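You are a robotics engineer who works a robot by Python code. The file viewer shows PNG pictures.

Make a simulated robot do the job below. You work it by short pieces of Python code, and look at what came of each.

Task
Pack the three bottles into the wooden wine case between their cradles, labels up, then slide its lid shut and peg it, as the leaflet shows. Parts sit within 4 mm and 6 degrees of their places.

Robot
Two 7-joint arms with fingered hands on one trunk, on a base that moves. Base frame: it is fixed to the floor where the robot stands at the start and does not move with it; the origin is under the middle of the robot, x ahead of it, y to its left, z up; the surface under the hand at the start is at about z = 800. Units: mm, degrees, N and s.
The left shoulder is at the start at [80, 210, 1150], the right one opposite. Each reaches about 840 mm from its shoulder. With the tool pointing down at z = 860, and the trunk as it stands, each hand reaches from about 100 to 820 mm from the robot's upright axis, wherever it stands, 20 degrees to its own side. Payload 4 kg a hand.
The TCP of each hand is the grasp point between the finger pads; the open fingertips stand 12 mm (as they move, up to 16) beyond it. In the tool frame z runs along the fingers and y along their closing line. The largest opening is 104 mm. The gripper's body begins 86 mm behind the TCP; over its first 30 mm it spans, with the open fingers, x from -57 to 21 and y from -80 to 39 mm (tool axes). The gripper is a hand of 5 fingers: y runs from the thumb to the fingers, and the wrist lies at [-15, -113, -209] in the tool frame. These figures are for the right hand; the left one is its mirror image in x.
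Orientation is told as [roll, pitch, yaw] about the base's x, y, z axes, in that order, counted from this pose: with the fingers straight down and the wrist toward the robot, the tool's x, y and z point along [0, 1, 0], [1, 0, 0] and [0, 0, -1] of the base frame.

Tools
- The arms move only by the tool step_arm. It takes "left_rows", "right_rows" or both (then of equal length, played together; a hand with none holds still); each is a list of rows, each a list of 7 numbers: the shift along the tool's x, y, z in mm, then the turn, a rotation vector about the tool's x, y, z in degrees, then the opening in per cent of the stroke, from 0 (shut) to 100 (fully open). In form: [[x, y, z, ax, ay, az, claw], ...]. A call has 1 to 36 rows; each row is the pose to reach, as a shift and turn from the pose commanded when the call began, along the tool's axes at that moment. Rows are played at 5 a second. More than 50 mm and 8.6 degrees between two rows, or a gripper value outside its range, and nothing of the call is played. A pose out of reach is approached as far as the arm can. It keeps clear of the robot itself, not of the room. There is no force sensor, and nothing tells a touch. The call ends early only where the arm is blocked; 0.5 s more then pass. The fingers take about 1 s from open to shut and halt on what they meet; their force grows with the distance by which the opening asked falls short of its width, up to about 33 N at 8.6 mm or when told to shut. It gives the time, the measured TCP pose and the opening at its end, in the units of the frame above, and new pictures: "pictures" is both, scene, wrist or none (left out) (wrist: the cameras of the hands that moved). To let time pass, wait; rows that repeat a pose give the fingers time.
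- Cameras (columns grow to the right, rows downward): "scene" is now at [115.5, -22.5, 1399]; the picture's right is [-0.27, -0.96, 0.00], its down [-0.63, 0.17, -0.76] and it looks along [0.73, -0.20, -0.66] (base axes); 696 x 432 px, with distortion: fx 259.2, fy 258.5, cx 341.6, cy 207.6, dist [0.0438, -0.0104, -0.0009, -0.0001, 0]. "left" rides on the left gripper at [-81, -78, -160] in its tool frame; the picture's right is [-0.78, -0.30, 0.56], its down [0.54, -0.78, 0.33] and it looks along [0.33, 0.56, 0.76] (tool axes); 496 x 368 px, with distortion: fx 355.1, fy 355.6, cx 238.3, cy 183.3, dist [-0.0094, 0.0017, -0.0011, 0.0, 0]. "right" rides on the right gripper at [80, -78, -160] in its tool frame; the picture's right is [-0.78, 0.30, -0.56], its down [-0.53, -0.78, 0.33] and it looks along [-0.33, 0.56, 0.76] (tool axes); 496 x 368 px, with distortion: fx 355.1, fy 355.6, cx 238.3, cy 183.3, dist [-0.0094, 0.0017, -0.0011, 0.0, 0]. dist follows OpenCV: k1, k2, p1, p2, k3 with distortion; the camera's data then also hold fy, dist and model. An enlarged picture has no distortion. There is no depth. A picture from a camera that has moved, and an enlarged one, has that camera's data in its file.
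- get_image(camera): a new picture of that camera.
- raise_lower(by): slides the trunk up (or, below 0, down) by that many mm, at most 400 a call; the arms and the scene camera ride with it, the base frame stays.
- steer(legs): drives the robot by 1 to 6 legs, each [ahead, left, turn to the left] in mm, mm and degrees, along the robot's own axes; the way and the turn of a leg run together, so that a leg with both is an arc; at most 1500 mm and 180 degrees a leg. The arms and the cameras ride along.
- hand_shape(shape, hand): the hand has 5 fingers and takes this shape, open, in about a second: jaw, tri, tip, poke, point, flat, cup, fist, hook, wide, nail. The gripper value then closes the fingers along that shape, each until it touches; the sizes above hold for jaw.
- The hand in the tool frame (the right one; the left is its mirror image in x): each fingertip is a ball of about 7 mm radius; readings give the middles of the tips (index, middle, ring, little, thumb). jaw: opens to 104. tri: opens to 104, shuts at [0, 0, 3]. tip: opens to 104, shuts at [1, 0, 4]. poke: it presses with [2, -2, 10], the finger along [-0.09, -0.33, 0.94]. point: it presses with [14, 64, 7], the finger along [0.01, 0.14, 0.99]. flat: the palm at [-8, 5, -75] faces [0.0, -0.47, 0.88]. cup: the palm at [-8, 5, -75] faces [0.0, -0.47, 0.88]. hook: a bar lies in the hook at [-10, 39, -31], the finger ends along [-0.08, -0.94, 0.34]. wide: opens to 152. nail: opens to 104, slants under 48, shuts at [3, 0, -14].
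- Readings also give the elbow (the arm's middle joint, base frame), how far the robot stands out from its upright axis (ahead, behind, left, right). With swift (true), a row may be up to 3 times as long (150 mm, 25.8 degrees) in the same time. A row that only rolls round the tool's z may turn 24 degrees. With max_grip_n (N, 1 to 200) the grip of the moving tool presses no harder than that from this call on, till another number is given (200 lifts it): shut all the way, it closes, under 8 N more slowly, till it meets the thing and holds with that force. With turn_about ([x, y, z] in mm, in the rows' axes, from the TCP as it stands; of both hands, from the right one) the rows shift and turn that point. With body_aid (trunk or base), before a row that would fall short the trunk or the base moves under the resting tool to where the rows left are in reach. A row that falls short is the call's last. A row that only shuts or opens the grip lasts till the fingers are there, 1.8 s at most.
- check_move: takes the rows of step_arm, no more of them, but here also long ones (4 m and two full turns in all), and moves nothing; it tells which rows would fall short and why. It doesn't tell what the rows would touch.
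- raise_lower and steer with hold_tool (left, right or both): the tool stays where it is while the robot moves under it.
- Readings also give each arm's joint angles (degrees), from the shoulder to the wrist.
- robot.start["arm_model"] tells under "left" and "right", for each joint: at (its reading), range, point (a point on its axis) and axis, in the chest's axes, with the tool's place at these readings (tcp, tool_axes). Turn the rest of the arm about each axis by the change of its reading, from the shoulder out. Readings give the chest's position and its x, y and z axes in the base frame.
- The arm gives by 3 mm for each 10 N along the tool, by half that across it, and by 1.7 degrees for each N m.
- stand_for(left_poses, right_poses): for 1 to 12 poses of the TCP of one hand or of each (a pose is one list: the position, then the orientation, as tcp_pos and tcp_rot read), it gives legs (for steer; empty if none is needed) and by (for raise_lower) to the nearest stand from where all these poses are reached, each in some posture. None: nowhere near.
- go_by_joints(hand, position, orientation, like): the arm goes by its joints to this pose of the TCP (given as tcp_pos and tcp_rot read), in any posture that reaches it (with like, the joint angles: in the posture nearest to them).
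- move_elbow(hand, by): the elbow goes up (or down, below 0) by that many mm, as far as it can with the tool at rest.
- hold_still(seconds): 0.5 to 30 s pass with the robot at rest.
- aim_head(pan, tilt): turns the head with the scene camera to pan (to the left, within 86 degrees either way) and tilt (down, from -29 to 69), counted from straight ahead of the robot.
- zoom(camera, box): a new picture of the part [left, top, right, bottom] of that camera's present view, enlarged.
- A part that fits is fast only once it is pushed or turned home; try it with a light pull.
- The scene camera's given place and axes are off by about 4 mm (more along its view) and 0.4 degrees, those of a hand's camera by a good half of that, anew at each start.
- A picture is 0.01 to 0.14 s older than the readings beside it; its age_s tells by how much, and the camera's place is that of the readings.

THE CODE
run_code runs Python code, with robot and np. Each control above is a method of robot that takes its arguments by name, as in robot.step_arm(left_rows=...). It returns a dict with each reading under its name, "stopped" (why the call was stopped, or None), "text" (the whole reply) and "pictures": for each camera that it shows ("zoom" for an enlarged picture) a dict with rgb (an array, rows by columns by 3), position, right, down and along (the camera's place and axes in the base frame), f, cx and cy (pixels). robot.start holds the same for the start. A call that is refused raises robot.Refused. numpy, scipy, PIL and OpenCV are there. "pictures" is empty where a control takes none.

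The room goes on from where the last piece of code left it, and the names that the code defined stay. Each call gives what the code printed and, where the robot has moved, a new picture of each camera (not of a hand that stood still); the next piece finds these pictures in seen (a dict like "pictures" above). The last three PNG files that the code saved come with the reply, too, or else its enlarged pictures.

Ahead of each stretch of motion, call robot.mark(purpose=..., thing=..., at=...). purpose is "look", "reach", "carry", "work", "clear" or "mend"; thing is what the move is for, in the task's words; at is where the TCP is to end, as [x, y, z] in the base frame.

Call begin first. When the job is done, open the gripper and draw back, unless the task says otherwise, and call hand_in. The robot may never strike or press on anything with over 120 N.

Request:
begin()

```text
The code runs in /workdir/runs/start0.
time: 0.0
left_tcp_pos: [508.2, 420.5, 1146.6]
left_tcp_rot: [-0.2, 0.0, 0.2]
left_width: 103.6
left_shape: jaw
left_fingertips: [[-5.9, 58.2, 2.9], [11.6, 59.0, 4.0], [28.5, 60.1, 0.7], [43.2, 57.4, -19.4], [-0.4, -59.2, 2.2]]
left_joint angles: [67.7, 92.8, -46.9, 79.2, 77.6, -96.2, 7.6]
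left_elbow: [181.5, 492.4, 1151.3]
right_tcp_pos: [437.5, -358.8, 1124.1]
right_tcp_rot: [0.0, 0.1, 0.1]
right_width: 103.7
right_shape: jaw
right_fingertips: [[5.3, 57.7, 3.5], [-10.3, 58.5, 3.8], [-27.9, 58.5, 0.2], [-42.8, 56.3, -19.7], [-0.1, -58.7, 2.7]]
right_joint angles: [62.8, 79.1, -31.3, 102.2, 68.0, -115.3, 17.8]
right_elbow: [203.2, -473.9, 1074.1]
trunk travel left (down, up): [-525.0, 315.0]
robot x, y, heading: [0.4, 1.8, -0.0]
stands out: [585.0, 270.0, 553.0, 545.0]
chest position: [2.2, 0.1, 1149.8]
chest axes: [[1.0, 0.0, -0.0023], [0.0, 1.0, -0.0001], [0.0023, 0.0001, 1.0]]
head pan, tilt: [-15.4, 40.8]
at 0 s; pictures: scene, right, left
```

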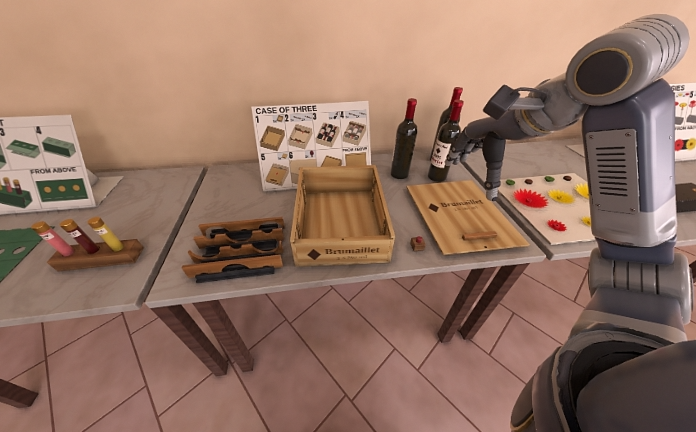

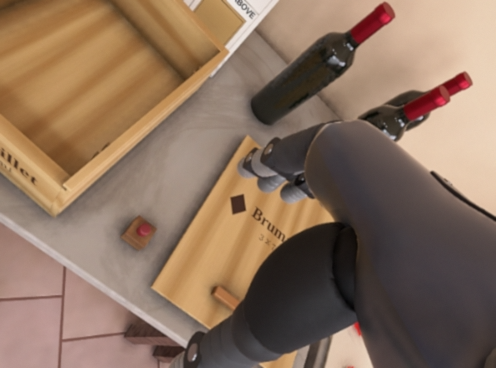

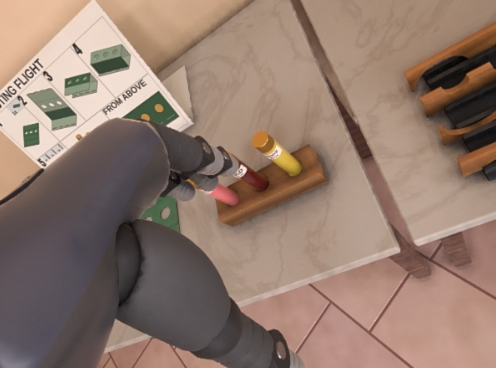

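```python
from PIL import Image
import json
print(robot.start.keys())
print(robot.start['arm_model'])
def save(r,name,key='zoom'):
    p=r['pictures'][key]
    Image.fromarray(p['rgb']).save(name)
    return p
r=robot.zoom(camera='scene',box=[245,95,380,195]); p=save(r,'z1.png'); print(p['rgb'].shape, {k:v for k,v in p.items() if k!='rgb'})
r=robot.zoom(camera='scene',box=[170,190,300,295]); save(r,'z2.png')
r=robot.zoom(camera='scene',box=[275,155,440,275]); save(r,'z3.png')
```

```text
dict_keys(['stopped', 'text', 'time', 'left_tcp_pos', 'left_tcp_rot', 'left_width', 'left_shape', 'left_fingertips', 'left_joint angles', 'left_elbow', 'right_tcp_pos', 'right_tcp_rot', 'right_width', 'right_shape', 'right_fingertips', 'right_joint angles', 'right_elbow', 'trunk travel left (down, up)', 'robot x, y, heading', 'stands out', 'chest position', 'chest axes', 'head pan, tilt', 'pictures', 'arm_model'])
{'left': {'at': [67.67, 92.84, -46.88, 79.15, 77.62, -96.18, 7.55], 'range': [[-107.0, 107.0], [-66.0, 124.0], [-147.0, 147.0], [2.0, 147.0], [-164.0, 164.0], [-115.0, 115.0], [-172.0, 172.0]], 'point': [[77.2, 209.8, 70.3], [77.4, 209.8, 0.3], [111.5, 293.0, 4.9], [178.0, 493.2, 1.8], [242.2, 461.4, 68.8], [389.1, 435.0, 207.8], [431.4, 435.1, 152.0]], 'axis': [[-0.0023, -0.0001, 1.0], [0.925, -0.38, 0.0021], [-0.3794, -0.9239, -0.0505], [0.6476, -0.2262, -0.7276], [-0.7204, 0.1294, -0.6814], [-0.1036, -0.9915, -0.0787], [-0.6042, -0.0001, 0.7968]], 'slides': [False, False, False, False, False, False, False], 'tcp': [503.2, 420.0, -1.1], 'tool_axes': [[-0.0011, 1.0, -0.0007], [1.0, 0.0011, 0.003], [0.003, -0.0007, -1.0]]}, 'right': {'at': [62.75, 79.09, -31.27, 102.15, 67.96, -115.32, 17.79], 'range': [[-107.0, 107.0], [-66.0, 124.0], [-147.0, 147.0], [2.0, 147.0], [-164.0, 164.0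], [-115.0, 115.0], [-172.0, 172.0]], 'point': [[77.2, -210.2, 70.2], [77.4, -210.2, 0.2], [117.9, -288.7, -16.7], [201.7, -473.9, -73.1], [231.6, -430.8, 9.7], [318.7, -374.6, 185.4], [361.1, -374.6, 129.7]], 'axis': [[0.0023, 0.0001, -1.0], [-0.889, -0.4578, -0.0021], [0.45, -0.8729, -0.1884], [-0.716, -0.4788, 0.508], [0.427, 0.2754, 0.8613], [0.2432, -0.9524, 0.184], [0.6047, 0.0006, -0.7964]], 'slides': [False, False, False, False, False, False, False], 'tcp': [433.0, -359.5, -23.3], 'tool_axes': [[0.0002, 1.0, 0.0009], [1.0, -0.0002, 0.0037], [0.0037, 0.0009, -1.0]]}}
(434, 696, 3) {'position': array([ 115.5,  -22.5, 1399. ]), 'right': array([-2.66e-01, -9.64e-01,  8.00e-04]), 'down': array([-0.6316,  0.1737, -0.7556]), 'along': array([ 0.7282, -0.2014, -0.6551]), 'f': 1133.2, 'cx': 474.1, 'cy': 489.0, 'age_s': 0.092}
at 0 s; pictures: z1.png, z2.png, z3.png
```

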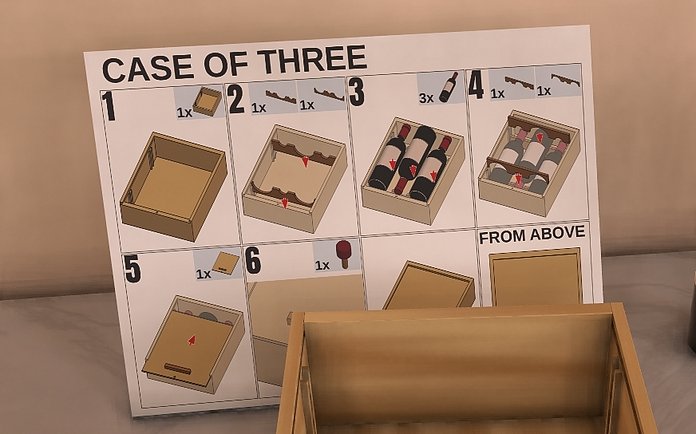

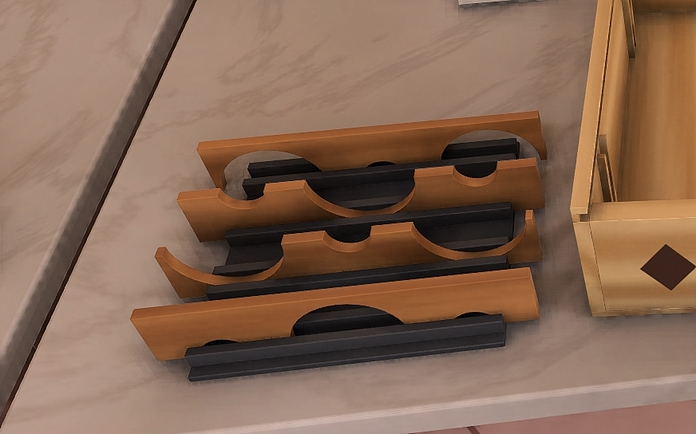

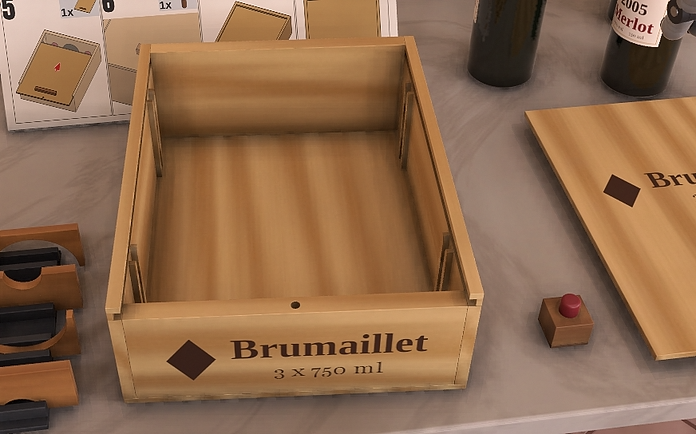

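```python
r=robot.zoom(camera='scene',box=[280,106,342,151]); save(r,'z1.png')
r=robot.zoom(camera='scene',box=[310,103,372,148]); save(r,'z2.png')
r=robot.zoom(camera='scene',box=[252,140,330,195]); save(r,'z3.png')
```

```text
at 0 s; pictures: z1.png, z2.png, z3.png
```

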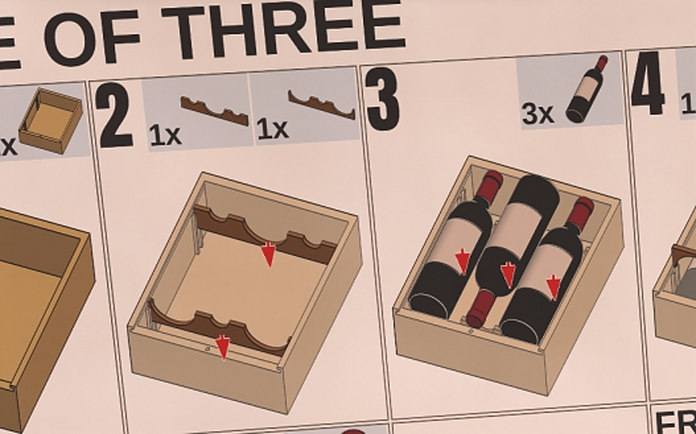

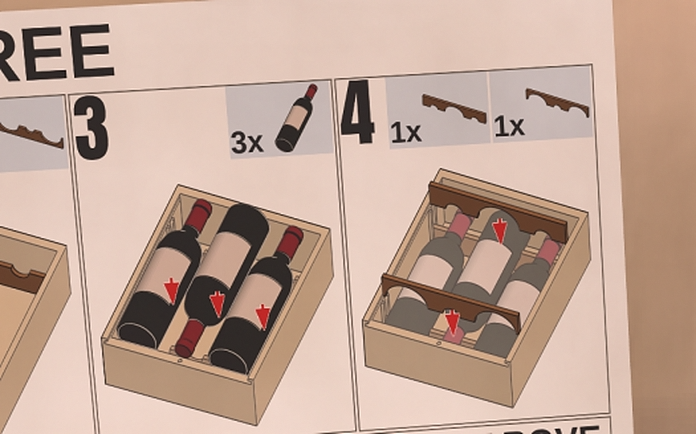

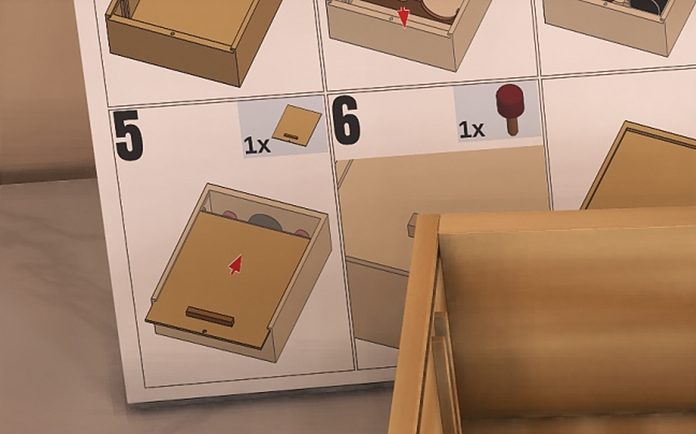

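```python
r=robot.zoom(camera='scene',box=[370,80,500,190]); save(r,'z1.png')
r=robot.zoom(camera='scene',box=[400,170,540,265]); save(r,'z2.png')
r=robot.zoom(camera='right',box=[230,0,490,190]); save(r,'z3.png')
```

```text
at 0 s; pictures: z1.png, z2.png, z3.png
```

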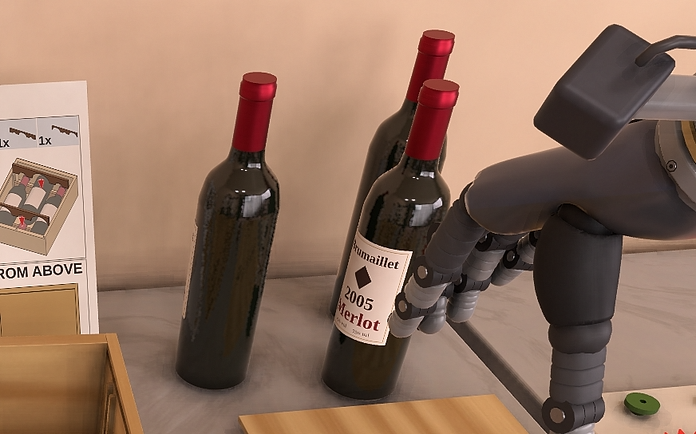

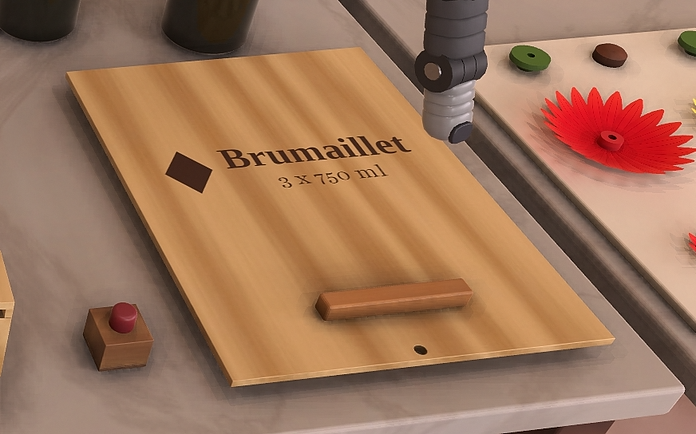

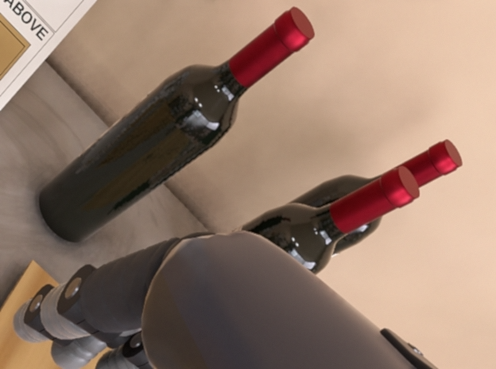

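```python
import cv2
from scipy.spatial.transform import Rotation as Rot
from PIL import ImageDraw
P={}
def Z(cam,box,name,scale=2):
    r=robot.zoom(camera=cam,box=box); p=r['pictures']['zoom']; P[name]=p
    im=Image.fromarray(p['rgb']); im=im.resize((im.width*scale,im.height*scale),Image.LANCZOS); im.save(name+'.png')
    p['s']=scale
    return p
def ray(p,u,v):
    if isinstance(p,str): p=P[p]
    s=p.get('s',1)
    u=(u+0.5)/s-0.5; v=(v+0.5)/s-0.5
    d=np.array(p['along'])+np.array(p['right'])*(u-p['cx'])/p['f']+np.array(p['down'])*(v-p['cy'])/p['f']
    return np.array(p['position'],float),d/np.linalg.norm(d)
def onz(p,u,v,z):
    o,d=ray(p,u,v); return o+d*(z-o[2])/d[2]
def onplane(p,u,v,p0,n):
    o,d=ray(p,u,v); n=np.array(n,float); return o+d*((np.array(p0)-o)@n)/(d@n)
def proj(p,X):
    if isinstance(p,str): p=P[p]
    s=p.get('s',1)
    d=np.array(X,float)-np.array(p['position']); z=d@np.array(p['along'])
    u=p['cx']+p['f']*(d@np.array(p['right']))/z; v=p['cy']+p['f']*(d@np.array(p['down']))/z
    return np.stack([(u+0.5)*s-0.5,(v+0.5)*s-0.5],-1)
def tri(*obs):
    A=np.zeros((3,3));b=np.zeros(3);rs=[]
    for p,u,v in obs:
        o,d=ray(p,u,v);M=np.eye(3)-np.outer(d,d);A+=M;b+=M@o;rs.append((o,M))
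    X=np.linalg.solve(A,b)
    return X,[float(np.linalg.norm(M@(X-o))) for o,M in rs]
np.set_printoptions(precision=1,suppress=True,linewidth=160)
Z('scene',[283,215,403,275],'s_front'); Z('scene',[288,158,392,222],'s_back'); Z('right',[0,0,240,230],'r_case')
```

```text
at 0 s; pictures: s_front.png, s_back.png, r_case.png
```

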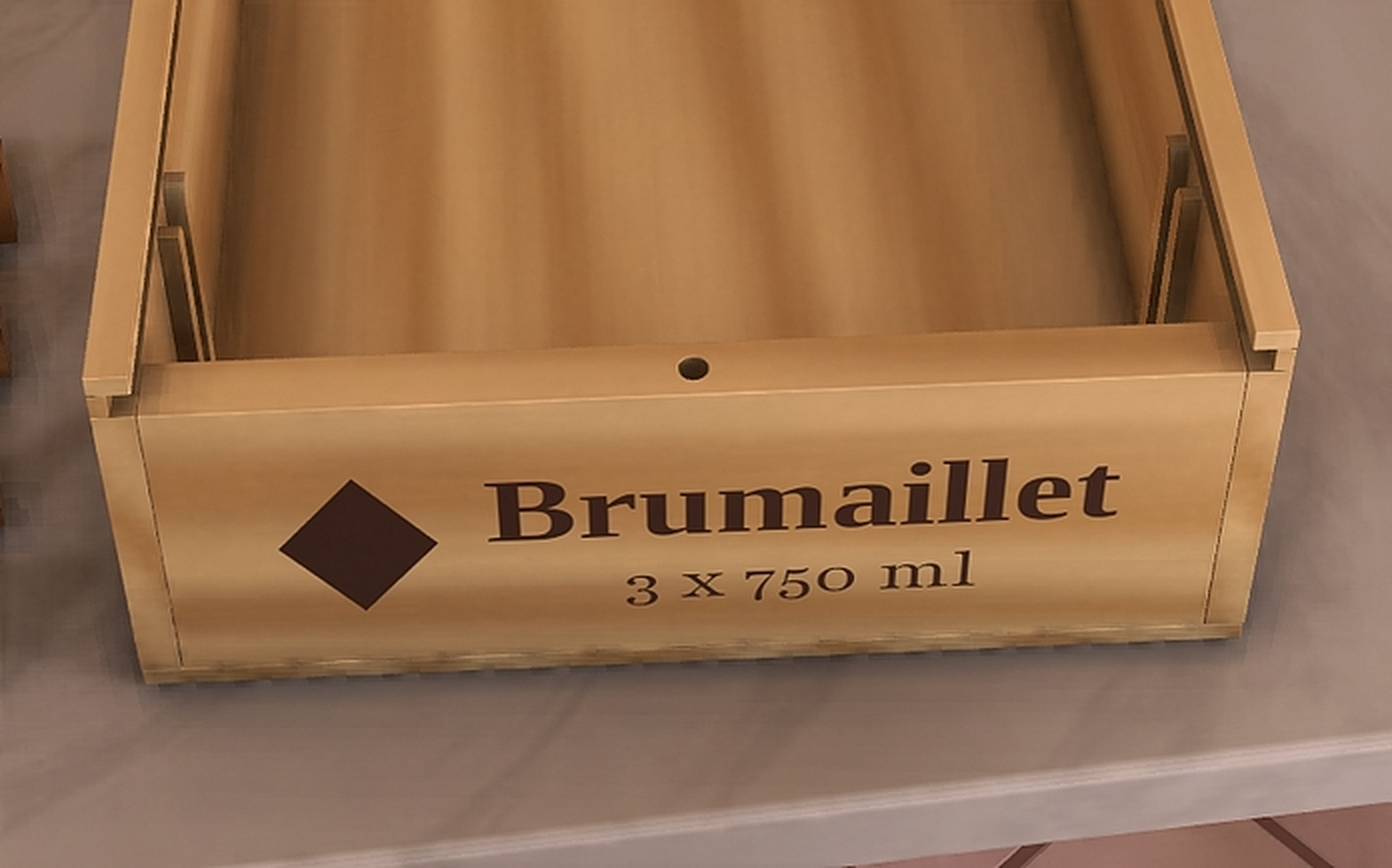

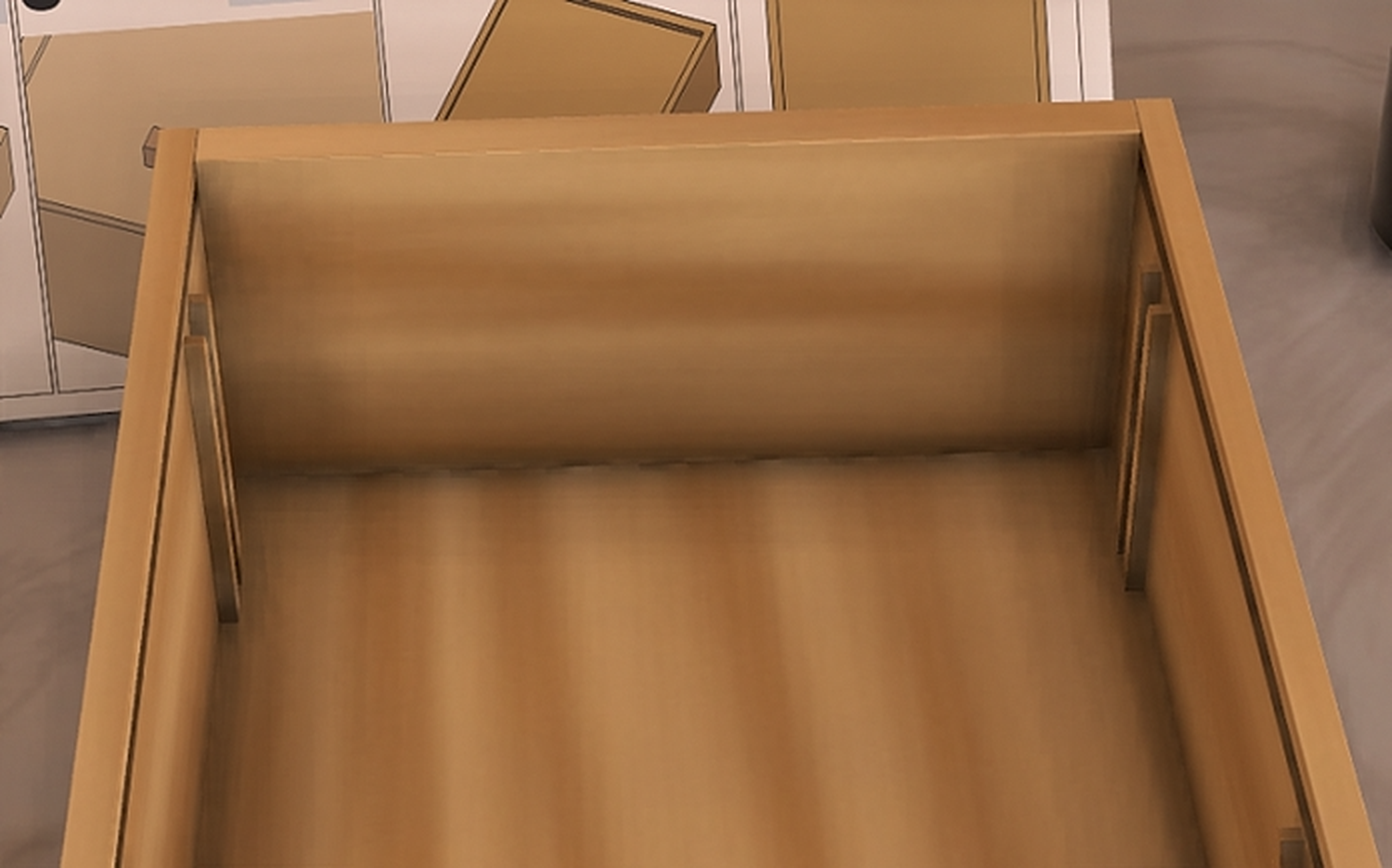

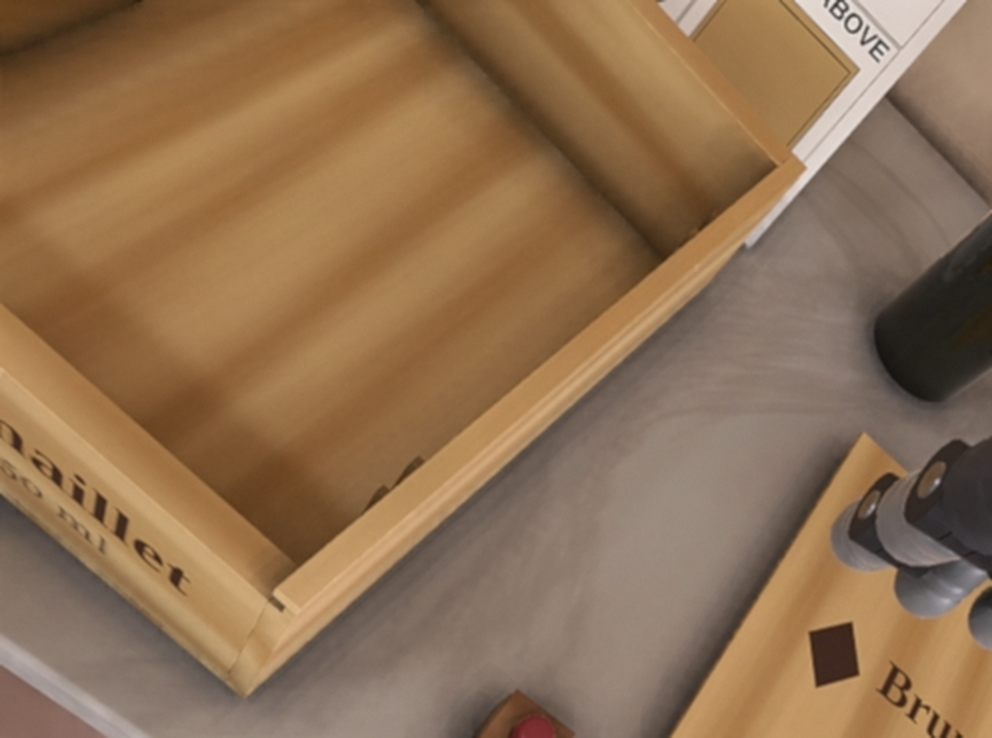

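```python
print('FR bottom',tri(('s_front',1243,637),('r_case',246,697)))
print('FR top outer',tri(('s_front',1299,329),('r_case',301,607)))
print('BR top outer',tri(('s_back',1171,98),('r_case',805,167)))
print('BR top inner',tri(('s_back',1140,133),('r_case',779,165)))
for n,(p,u,v) in dict(FLb=('s_front',145,685),FRb=('s_front',1243,637)).items(): print(n,onz(p,u,v,800))
for z in (905,910,915,920):
    print(z,[onz(p,u,v,z) for (p,u,v) in [('s_front',83,379),('s_front',1299,329),('s_back',162,129),('s_back',1171,98)]])
Z('scene',[175,210,295,290],'s_rack'); Z('left',[380,0,496,190],'l_rack'); Z('scene',[400,170,540,265],'s_lid')
```

```text
FR bottom (array([ 503.2, -269.9,  816.5]), [1.9772895002209225, 1.97728950022097])
FR top outer (array([ 504.4, -269.6,  921.7]), [2.253140193111826, 2.2531401931116806])
BR top outer (array([ 830. , -342.9,  920.3]), [3.0431428043044395, 3.0431428043047166])
BR top inner (array([ 823.4, -332.1,  915.9]), [2.6802846581282562, 2.680284658128309])
FLb [573.  -15.8 800. ]
FRb [ 516.1 -275.9  800. ]
905 [array([577.2, -15. , 905. ]), array([ 520.4, -277.2,  905. ]), array([914.3, -90.8, 905. ]), array([ 858.2, -353.8,  905. ])]
910 [array([572.5, -15.1, 910. ]), array([ 516.3, -274.6,  910. ]), array([906.3, -90.2, 910. ]), array([ 850.7, -350.4,  910. ])]
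915 [array([567.8, -15.1, 915. ]), array([ 512.2, -272.1,  915. ]), array([898.2, -89.5, 915. ]), array([ 843.2, -347. ,  915. ])]
920 [array([563.2, -15.2, 920. ]), array([ 508.1, -269.5,  920. ]), array([890.1, -88.8, 920. ]), array([ 835.6, -343.7,  920. ])]
at 0 s; pictures: s_rack.png, l_rack.png, s_lid.png
```

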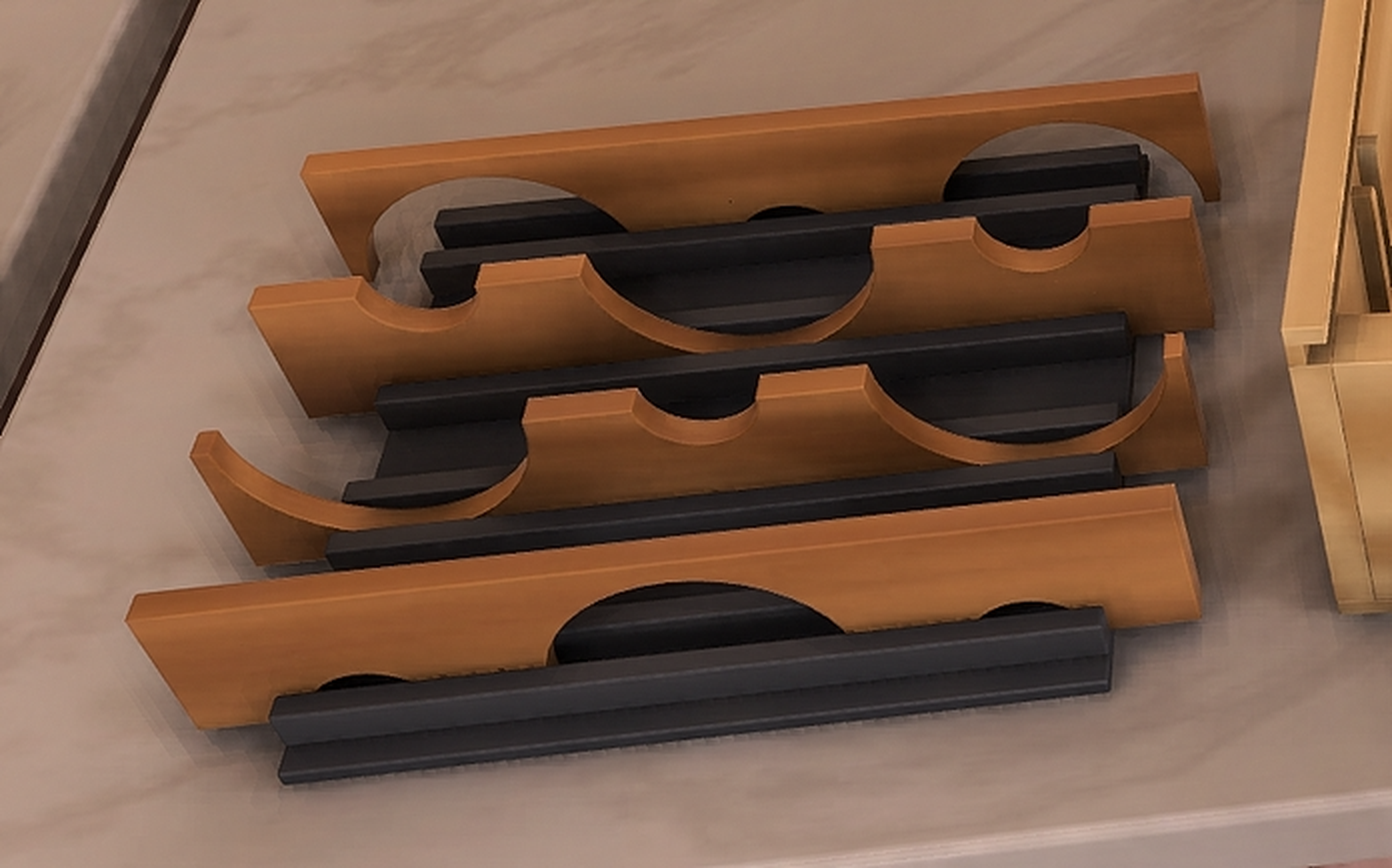

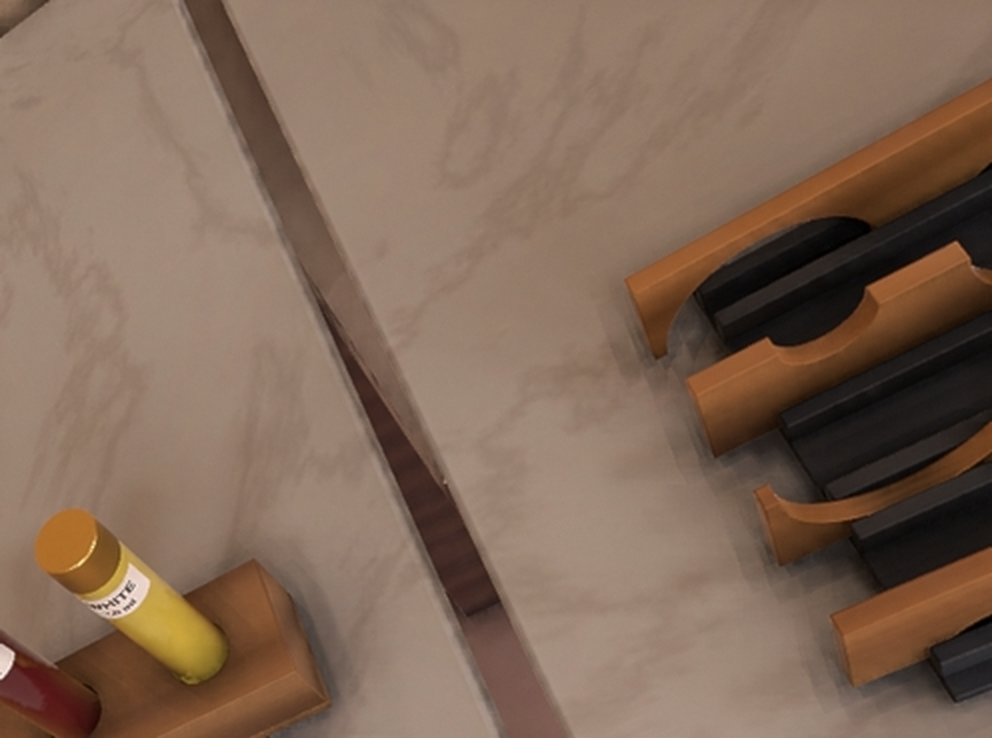

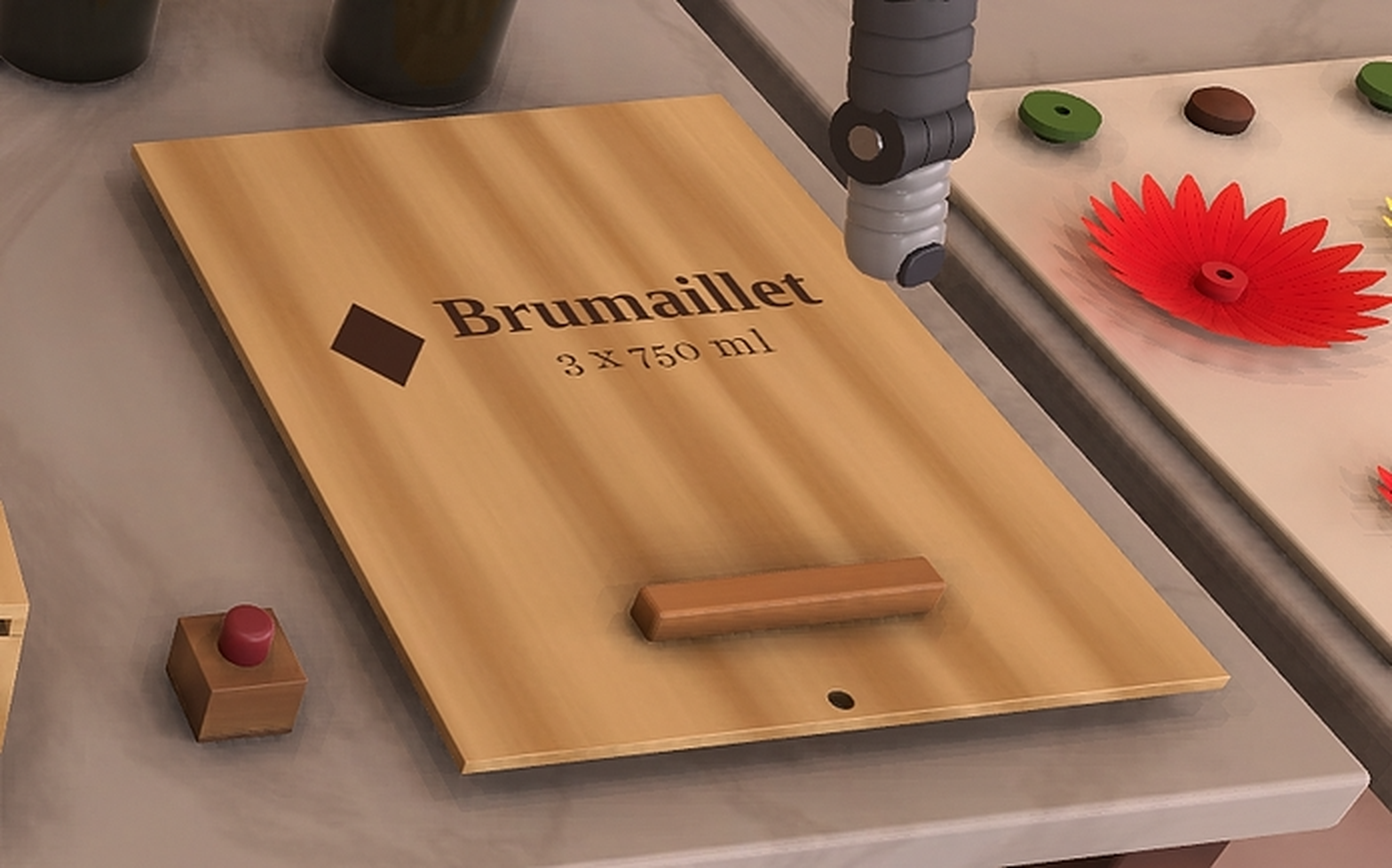

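```python
print('D top far-left',tri(('s_rack',306,155),('l_rack',626,280)))
print('C top far-left',tri(('s_rack',255,288),('l_rack',688,379)))
print('C bot near-left',tri(('s_rack',311,417),('l_rack',717,457)))
print('B top far-left',tri(('s_rack',197,432),('l_rack',754,491)))
print('B bot near-left',tri(('s_rack',258,567),('l_rack',782,565)))
print('A top far-left',tri(('s_rack',134,594),('l_rack',832,616)))
print('A bot near-left',tri(('s_rack',198,729),('l_rack',857,686)))
print('rack base near-left',tri(('s_rack',281,785),('l_rack',956,702)))
Z('right',[110,120,330,340],'r_lid')
Z('scene',[385,90,475,190],'s_bot')
Z('right',[240,0,490,190],'r_bot')
```

```text
D top far-left (array([763. , 240. , 847.5]), [3.2330744649973355, 3.2330744649972694])
C top far-left (array([713.1, 246.5, 847.7]), [3.193477906503327, 3.1934779065032908])
C bot near-left (array([706.1, 247.2, 802.9]), [3.8947450969121955, 3.8947450969120965])
B top far-left (array([663.7, 253.7, 848. ]), [3.7052533580185725, 3.705253358018542])
B bot near-left (array([656.2, 254.1, 802.9]), [3.786107674544216, 3.786107674544257])
A top far-left (array([613.3, 260.2, 849. ]), [4.04690286442001, 4.046902864419752])
A bot near-left (array([605.3, 260.7, 805.2]), [4.208677679324811, 4.208677679324674])
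rack base near-left (array([586.9, 241.1, 800.4]), [4.135273920847129, 4.135273920847246])
at 0 s; pictures: r_lid.png, s_bot.png, r_bot.png
```

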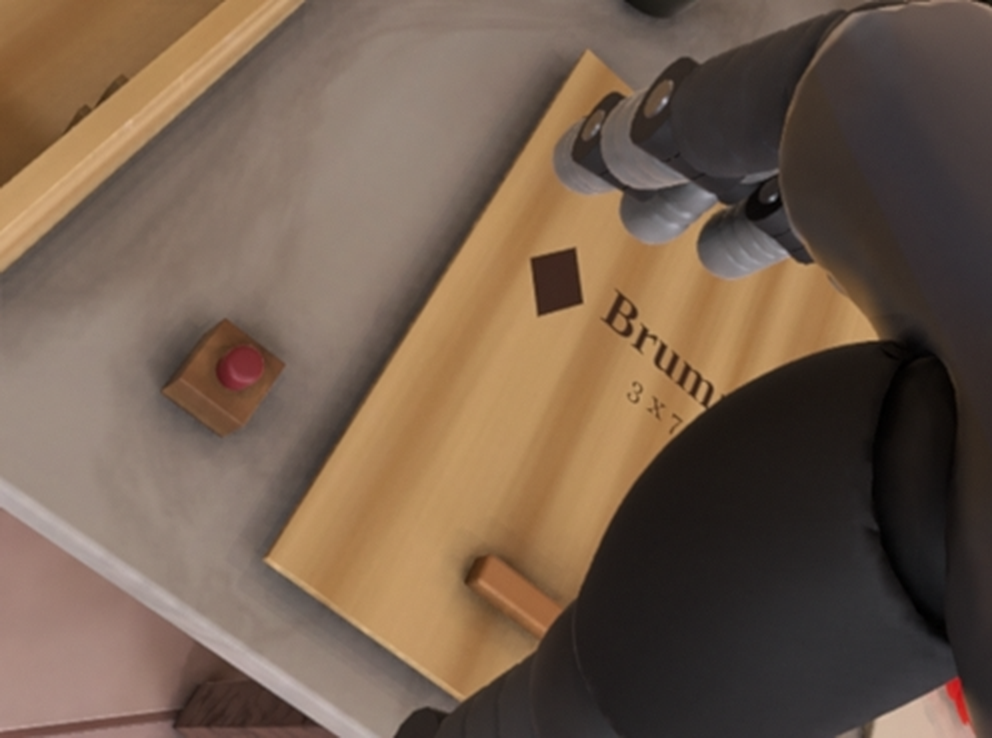

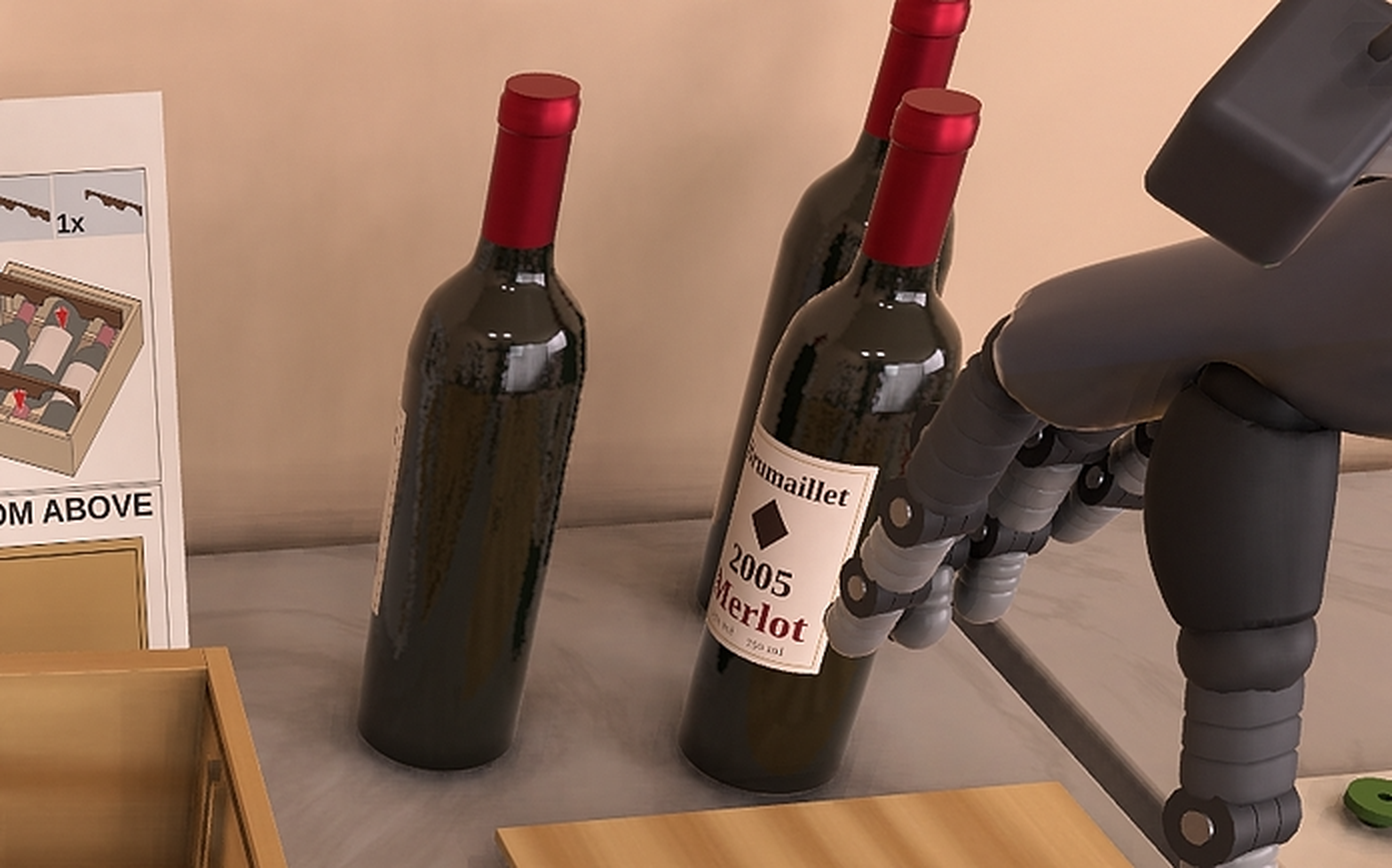

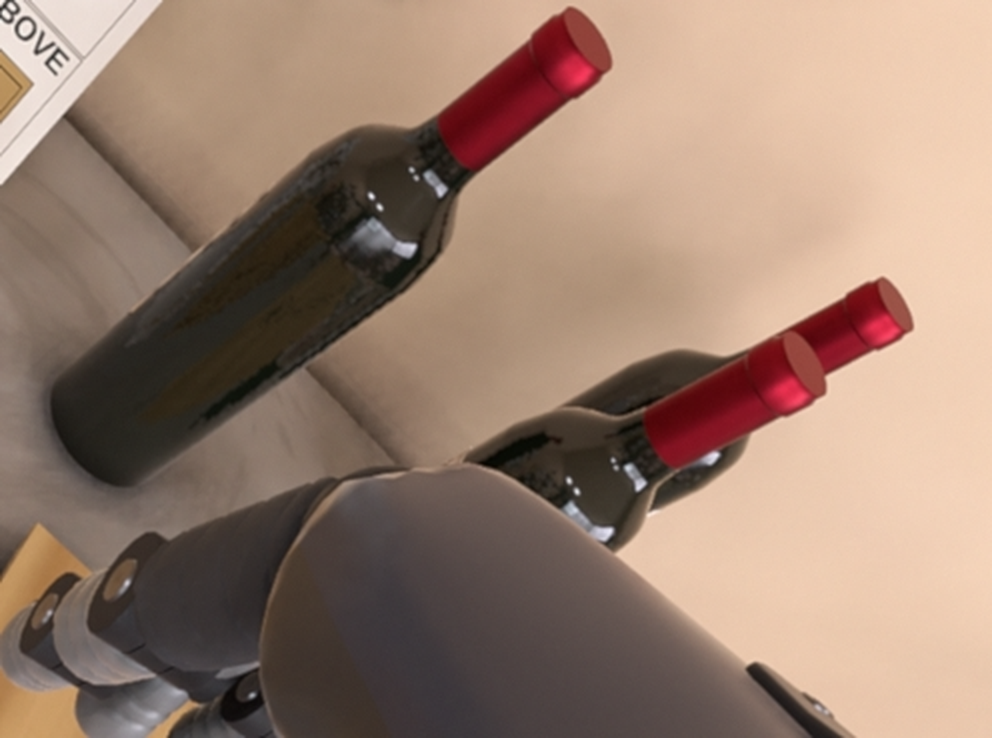

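```python
print('b1 top',tri(('s_bot',543,85),('r_bot',588,39)))
print('b2 top',tri(('s_bot',942,101),('r_bot',804,363)))
print('lid FL',tri(('s_lid',463,764),('r_lid',268,559)))
print('lid BL',tri(('s_lid',134,144),('r_lid',588,51)))
print('peg top',tri(('s_lid',248,622),('r_lid',243,364)))
print('block FL bottom',tri(('s_lid',199,742),('r_lid',163,391)))
# cradles in their planes
A0=onz('s_rack',126,619,848);A1=onz('s_rack',1177,507,848);print('A near top',A0,A1,np.linalg.norm(A1-A0))
B0=onz('s_rack',191,454,848);B1=onz('s_rack',1185,353,848);print('B near top',B0,B1,np.linalg.norm(B1-B0))
C0=onz('s_rack',248,309,848);C1=onz('s_rack',1193,215,848);print('C near top',C0,C1,np.linalg.norm(C1-C0))
D0=onz('s_rack',301,174,848);D1=onz('s_rack',1200,91,848);print('D near top',D0,D1,np.linalg.norm(D1-D0))
def incr(p0,p1,pts):
    e=(p1-p0)/np.linalg.norm(p1-p0); n=np.cross(e,[0,0,1])
    for u,v in pts:
        X=onplane('s_rack',u,v,p0,n); print('  ',(u,v),round((X-p0)@e,1),round(X[2],1))
print('B');incr(B0,B1,[(211,453),(370,531),(523,421),(631,410),(700,445),(757,399),(864,386),(1020,464),(1166,355),(258,567),(1208,467)])
print('C');incr(C0,C1,[(355,298),(425,333),(477,285),(580,276),(735,357),(872,247),(974,236),(1030,272),(1088,226),(311,417),(1215,327)])
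print('A');incr(A0,A1,[(547,665),(690,582),(848,632),(365,674),(1025,602),(198,729),(1201,619)])
print('D');incr(D0,D1,[(369,265),(485,177),(628,232),(785,206),(943,200),(1070,122),(1203,200),(1221,199)])
print('thick',onz('s_rack',134,594,848)-A0,onz('s_rack',1173,484,848)-A1)
print(np.degrees(np.arctan2(*(A1-A0)[[1,0]]))+90)
```

```text
b1 top (array([ 927.2, -494.5, 1092.7]), [2.5712083551894502, 2.571208355189746])
b2 top (array([ 905.8, -663.2, 1078.1]), [2.9281915967584116, 2.9281915967582637])
lid FL (array([ 476.5, -410.7,  840.7]), [2.931524219202611, 2.93152421920262])
lid BL (array([ 787.8, -455.9,  839. ]), [3.8991987862938338, 3.899198786293778])
peg top (array([ 531.9, -365.2,  857.4]), [2.7806200612400205, 2.780620061240005])
block FL bottom (array([ 521. , -350.4,  818. ]), [2.2787756358597364, 2.278775635859757])
A near top [611.2 259.8 848. ] [578.9  17.7 848. ] 244.21836936622657
B near top [660.8 253.  848. ] [628.8  11.  848. ] 244.0635774204054
C near top [709.3 246.3 848. ] [678.2   4.2 848. ] 244.17095663527616
D near top [759.2 239.5 848. ] [727.2  -2.6 848. ] 244.23071813963364
B
   (211, 453) 4.6 847.6
   (370, 531) 30.9 811.9
   (523, 421) 79.5 847.7
   (631, 410) 105.8 847.7
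   (700, 445) 118.7 831.9
   (757, 399) 136.6 847.1
   (864, 386) 163.3 847.9
   (1020, 464) 195.5 811.4
   (1166, 355) 239.2 848.0
   (258, 567) -0.0 802.4
   (1208, 467) 243.3 802.2
C
   (355, 298) 26.8 848.1
   (425, 333) 39.6 832.4
   (477, 285) 57.8 848.5
   (580, 276) 83.9 848.0
   (735, 357) 114.5 810.9
   (872, 247) 159.3 848.0
   (974, 236) 186.1 848.3
   (1030, 272) 198.0 832.4
   (1088, 226) 216.2 847.8
   (311, 417) 1.0 804.4
   (1215, 327) 243.6 802.9
A
   (547, 665) 85.6 813.4
   (690, 582) 126.6 839.4
   (848, 632) 158.0 813.3
   (365, 674) 44.0 817.6
   (1025, 602) 202.1 817.6
   (198, 729) -0.0 803.3
   (1201, 619) 243.4 802.9
D
   (369, 265) 5.8 810.7
   (485, 177) 46.4 840.5
   (628, 232) 77.8 814.0
   (785, 206) 122.5 818.3
   (943, 200) 166.0 814.7
   (1070, 122) 206.7 840.7
   (1203, 200) 238.8 804.6
   (1221, 199) 244.0 804.3
thick [ 7.3 -0.6  0. ] [7.5 0.3 0. ]
-7.599671740511155
at 0 s; pictures: none, as the robot has not moved
```

```python
Z('scene',[430,80,480,130],'s_b3')
Z('scene',[130,150,560,400],'s_table')
Z('scene',[430,0,696,220],'s_hand')
for n,uv in dict(b1=(543,85),b2=(942,101)).items():
    for z in (1090,1095,1100): print(n,z,onz('s_bot',*uv,z))
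print('b1 base front',onz('s_bot',440,770,800),'b2',onz('s_bot',768,793,800))
print('wall',onz('s_bot',200,553,800),onz('s_bot',700,518,800))
print('table edge',onz('s_front',200,866,800),onz('s_front',1390,738,800),onz('s_lid',1368,775,800),onz('s_rack',1390,795,800))
print('leaflet',onz('s_back',0,422,800))
```

```text
b1 1090 [ 941.7 -502.9 1090. ]
b1 1095 [ 928.3 -495.2 1095. ]
b1 1100 [ 915.  -487.4 1100. ]
b2 1090 [ 883.9 -645.3 1090. ]
b2 1095 [ 871.4 -635.2 1095. ]
b2 1100 [ 859.  -625.1 1100. ]
b1 base front [ 889.5 -480.6  800. ] b2 [ 832.9 -617.1  800. ]
wall [1107.9 -444.3  800. ] [1071.9 -719.3  800. ]
table edge [519.9 -21.1 800. ] [ 479.7 -297.6  800. ] [ 424.3 -712.8  800. ] [517.  -20.3 800. ]
leaflet [940.8 -37.2 800. ]
at 0 s; pictures: s_b3.png, s_table.png, s_hand.png
```

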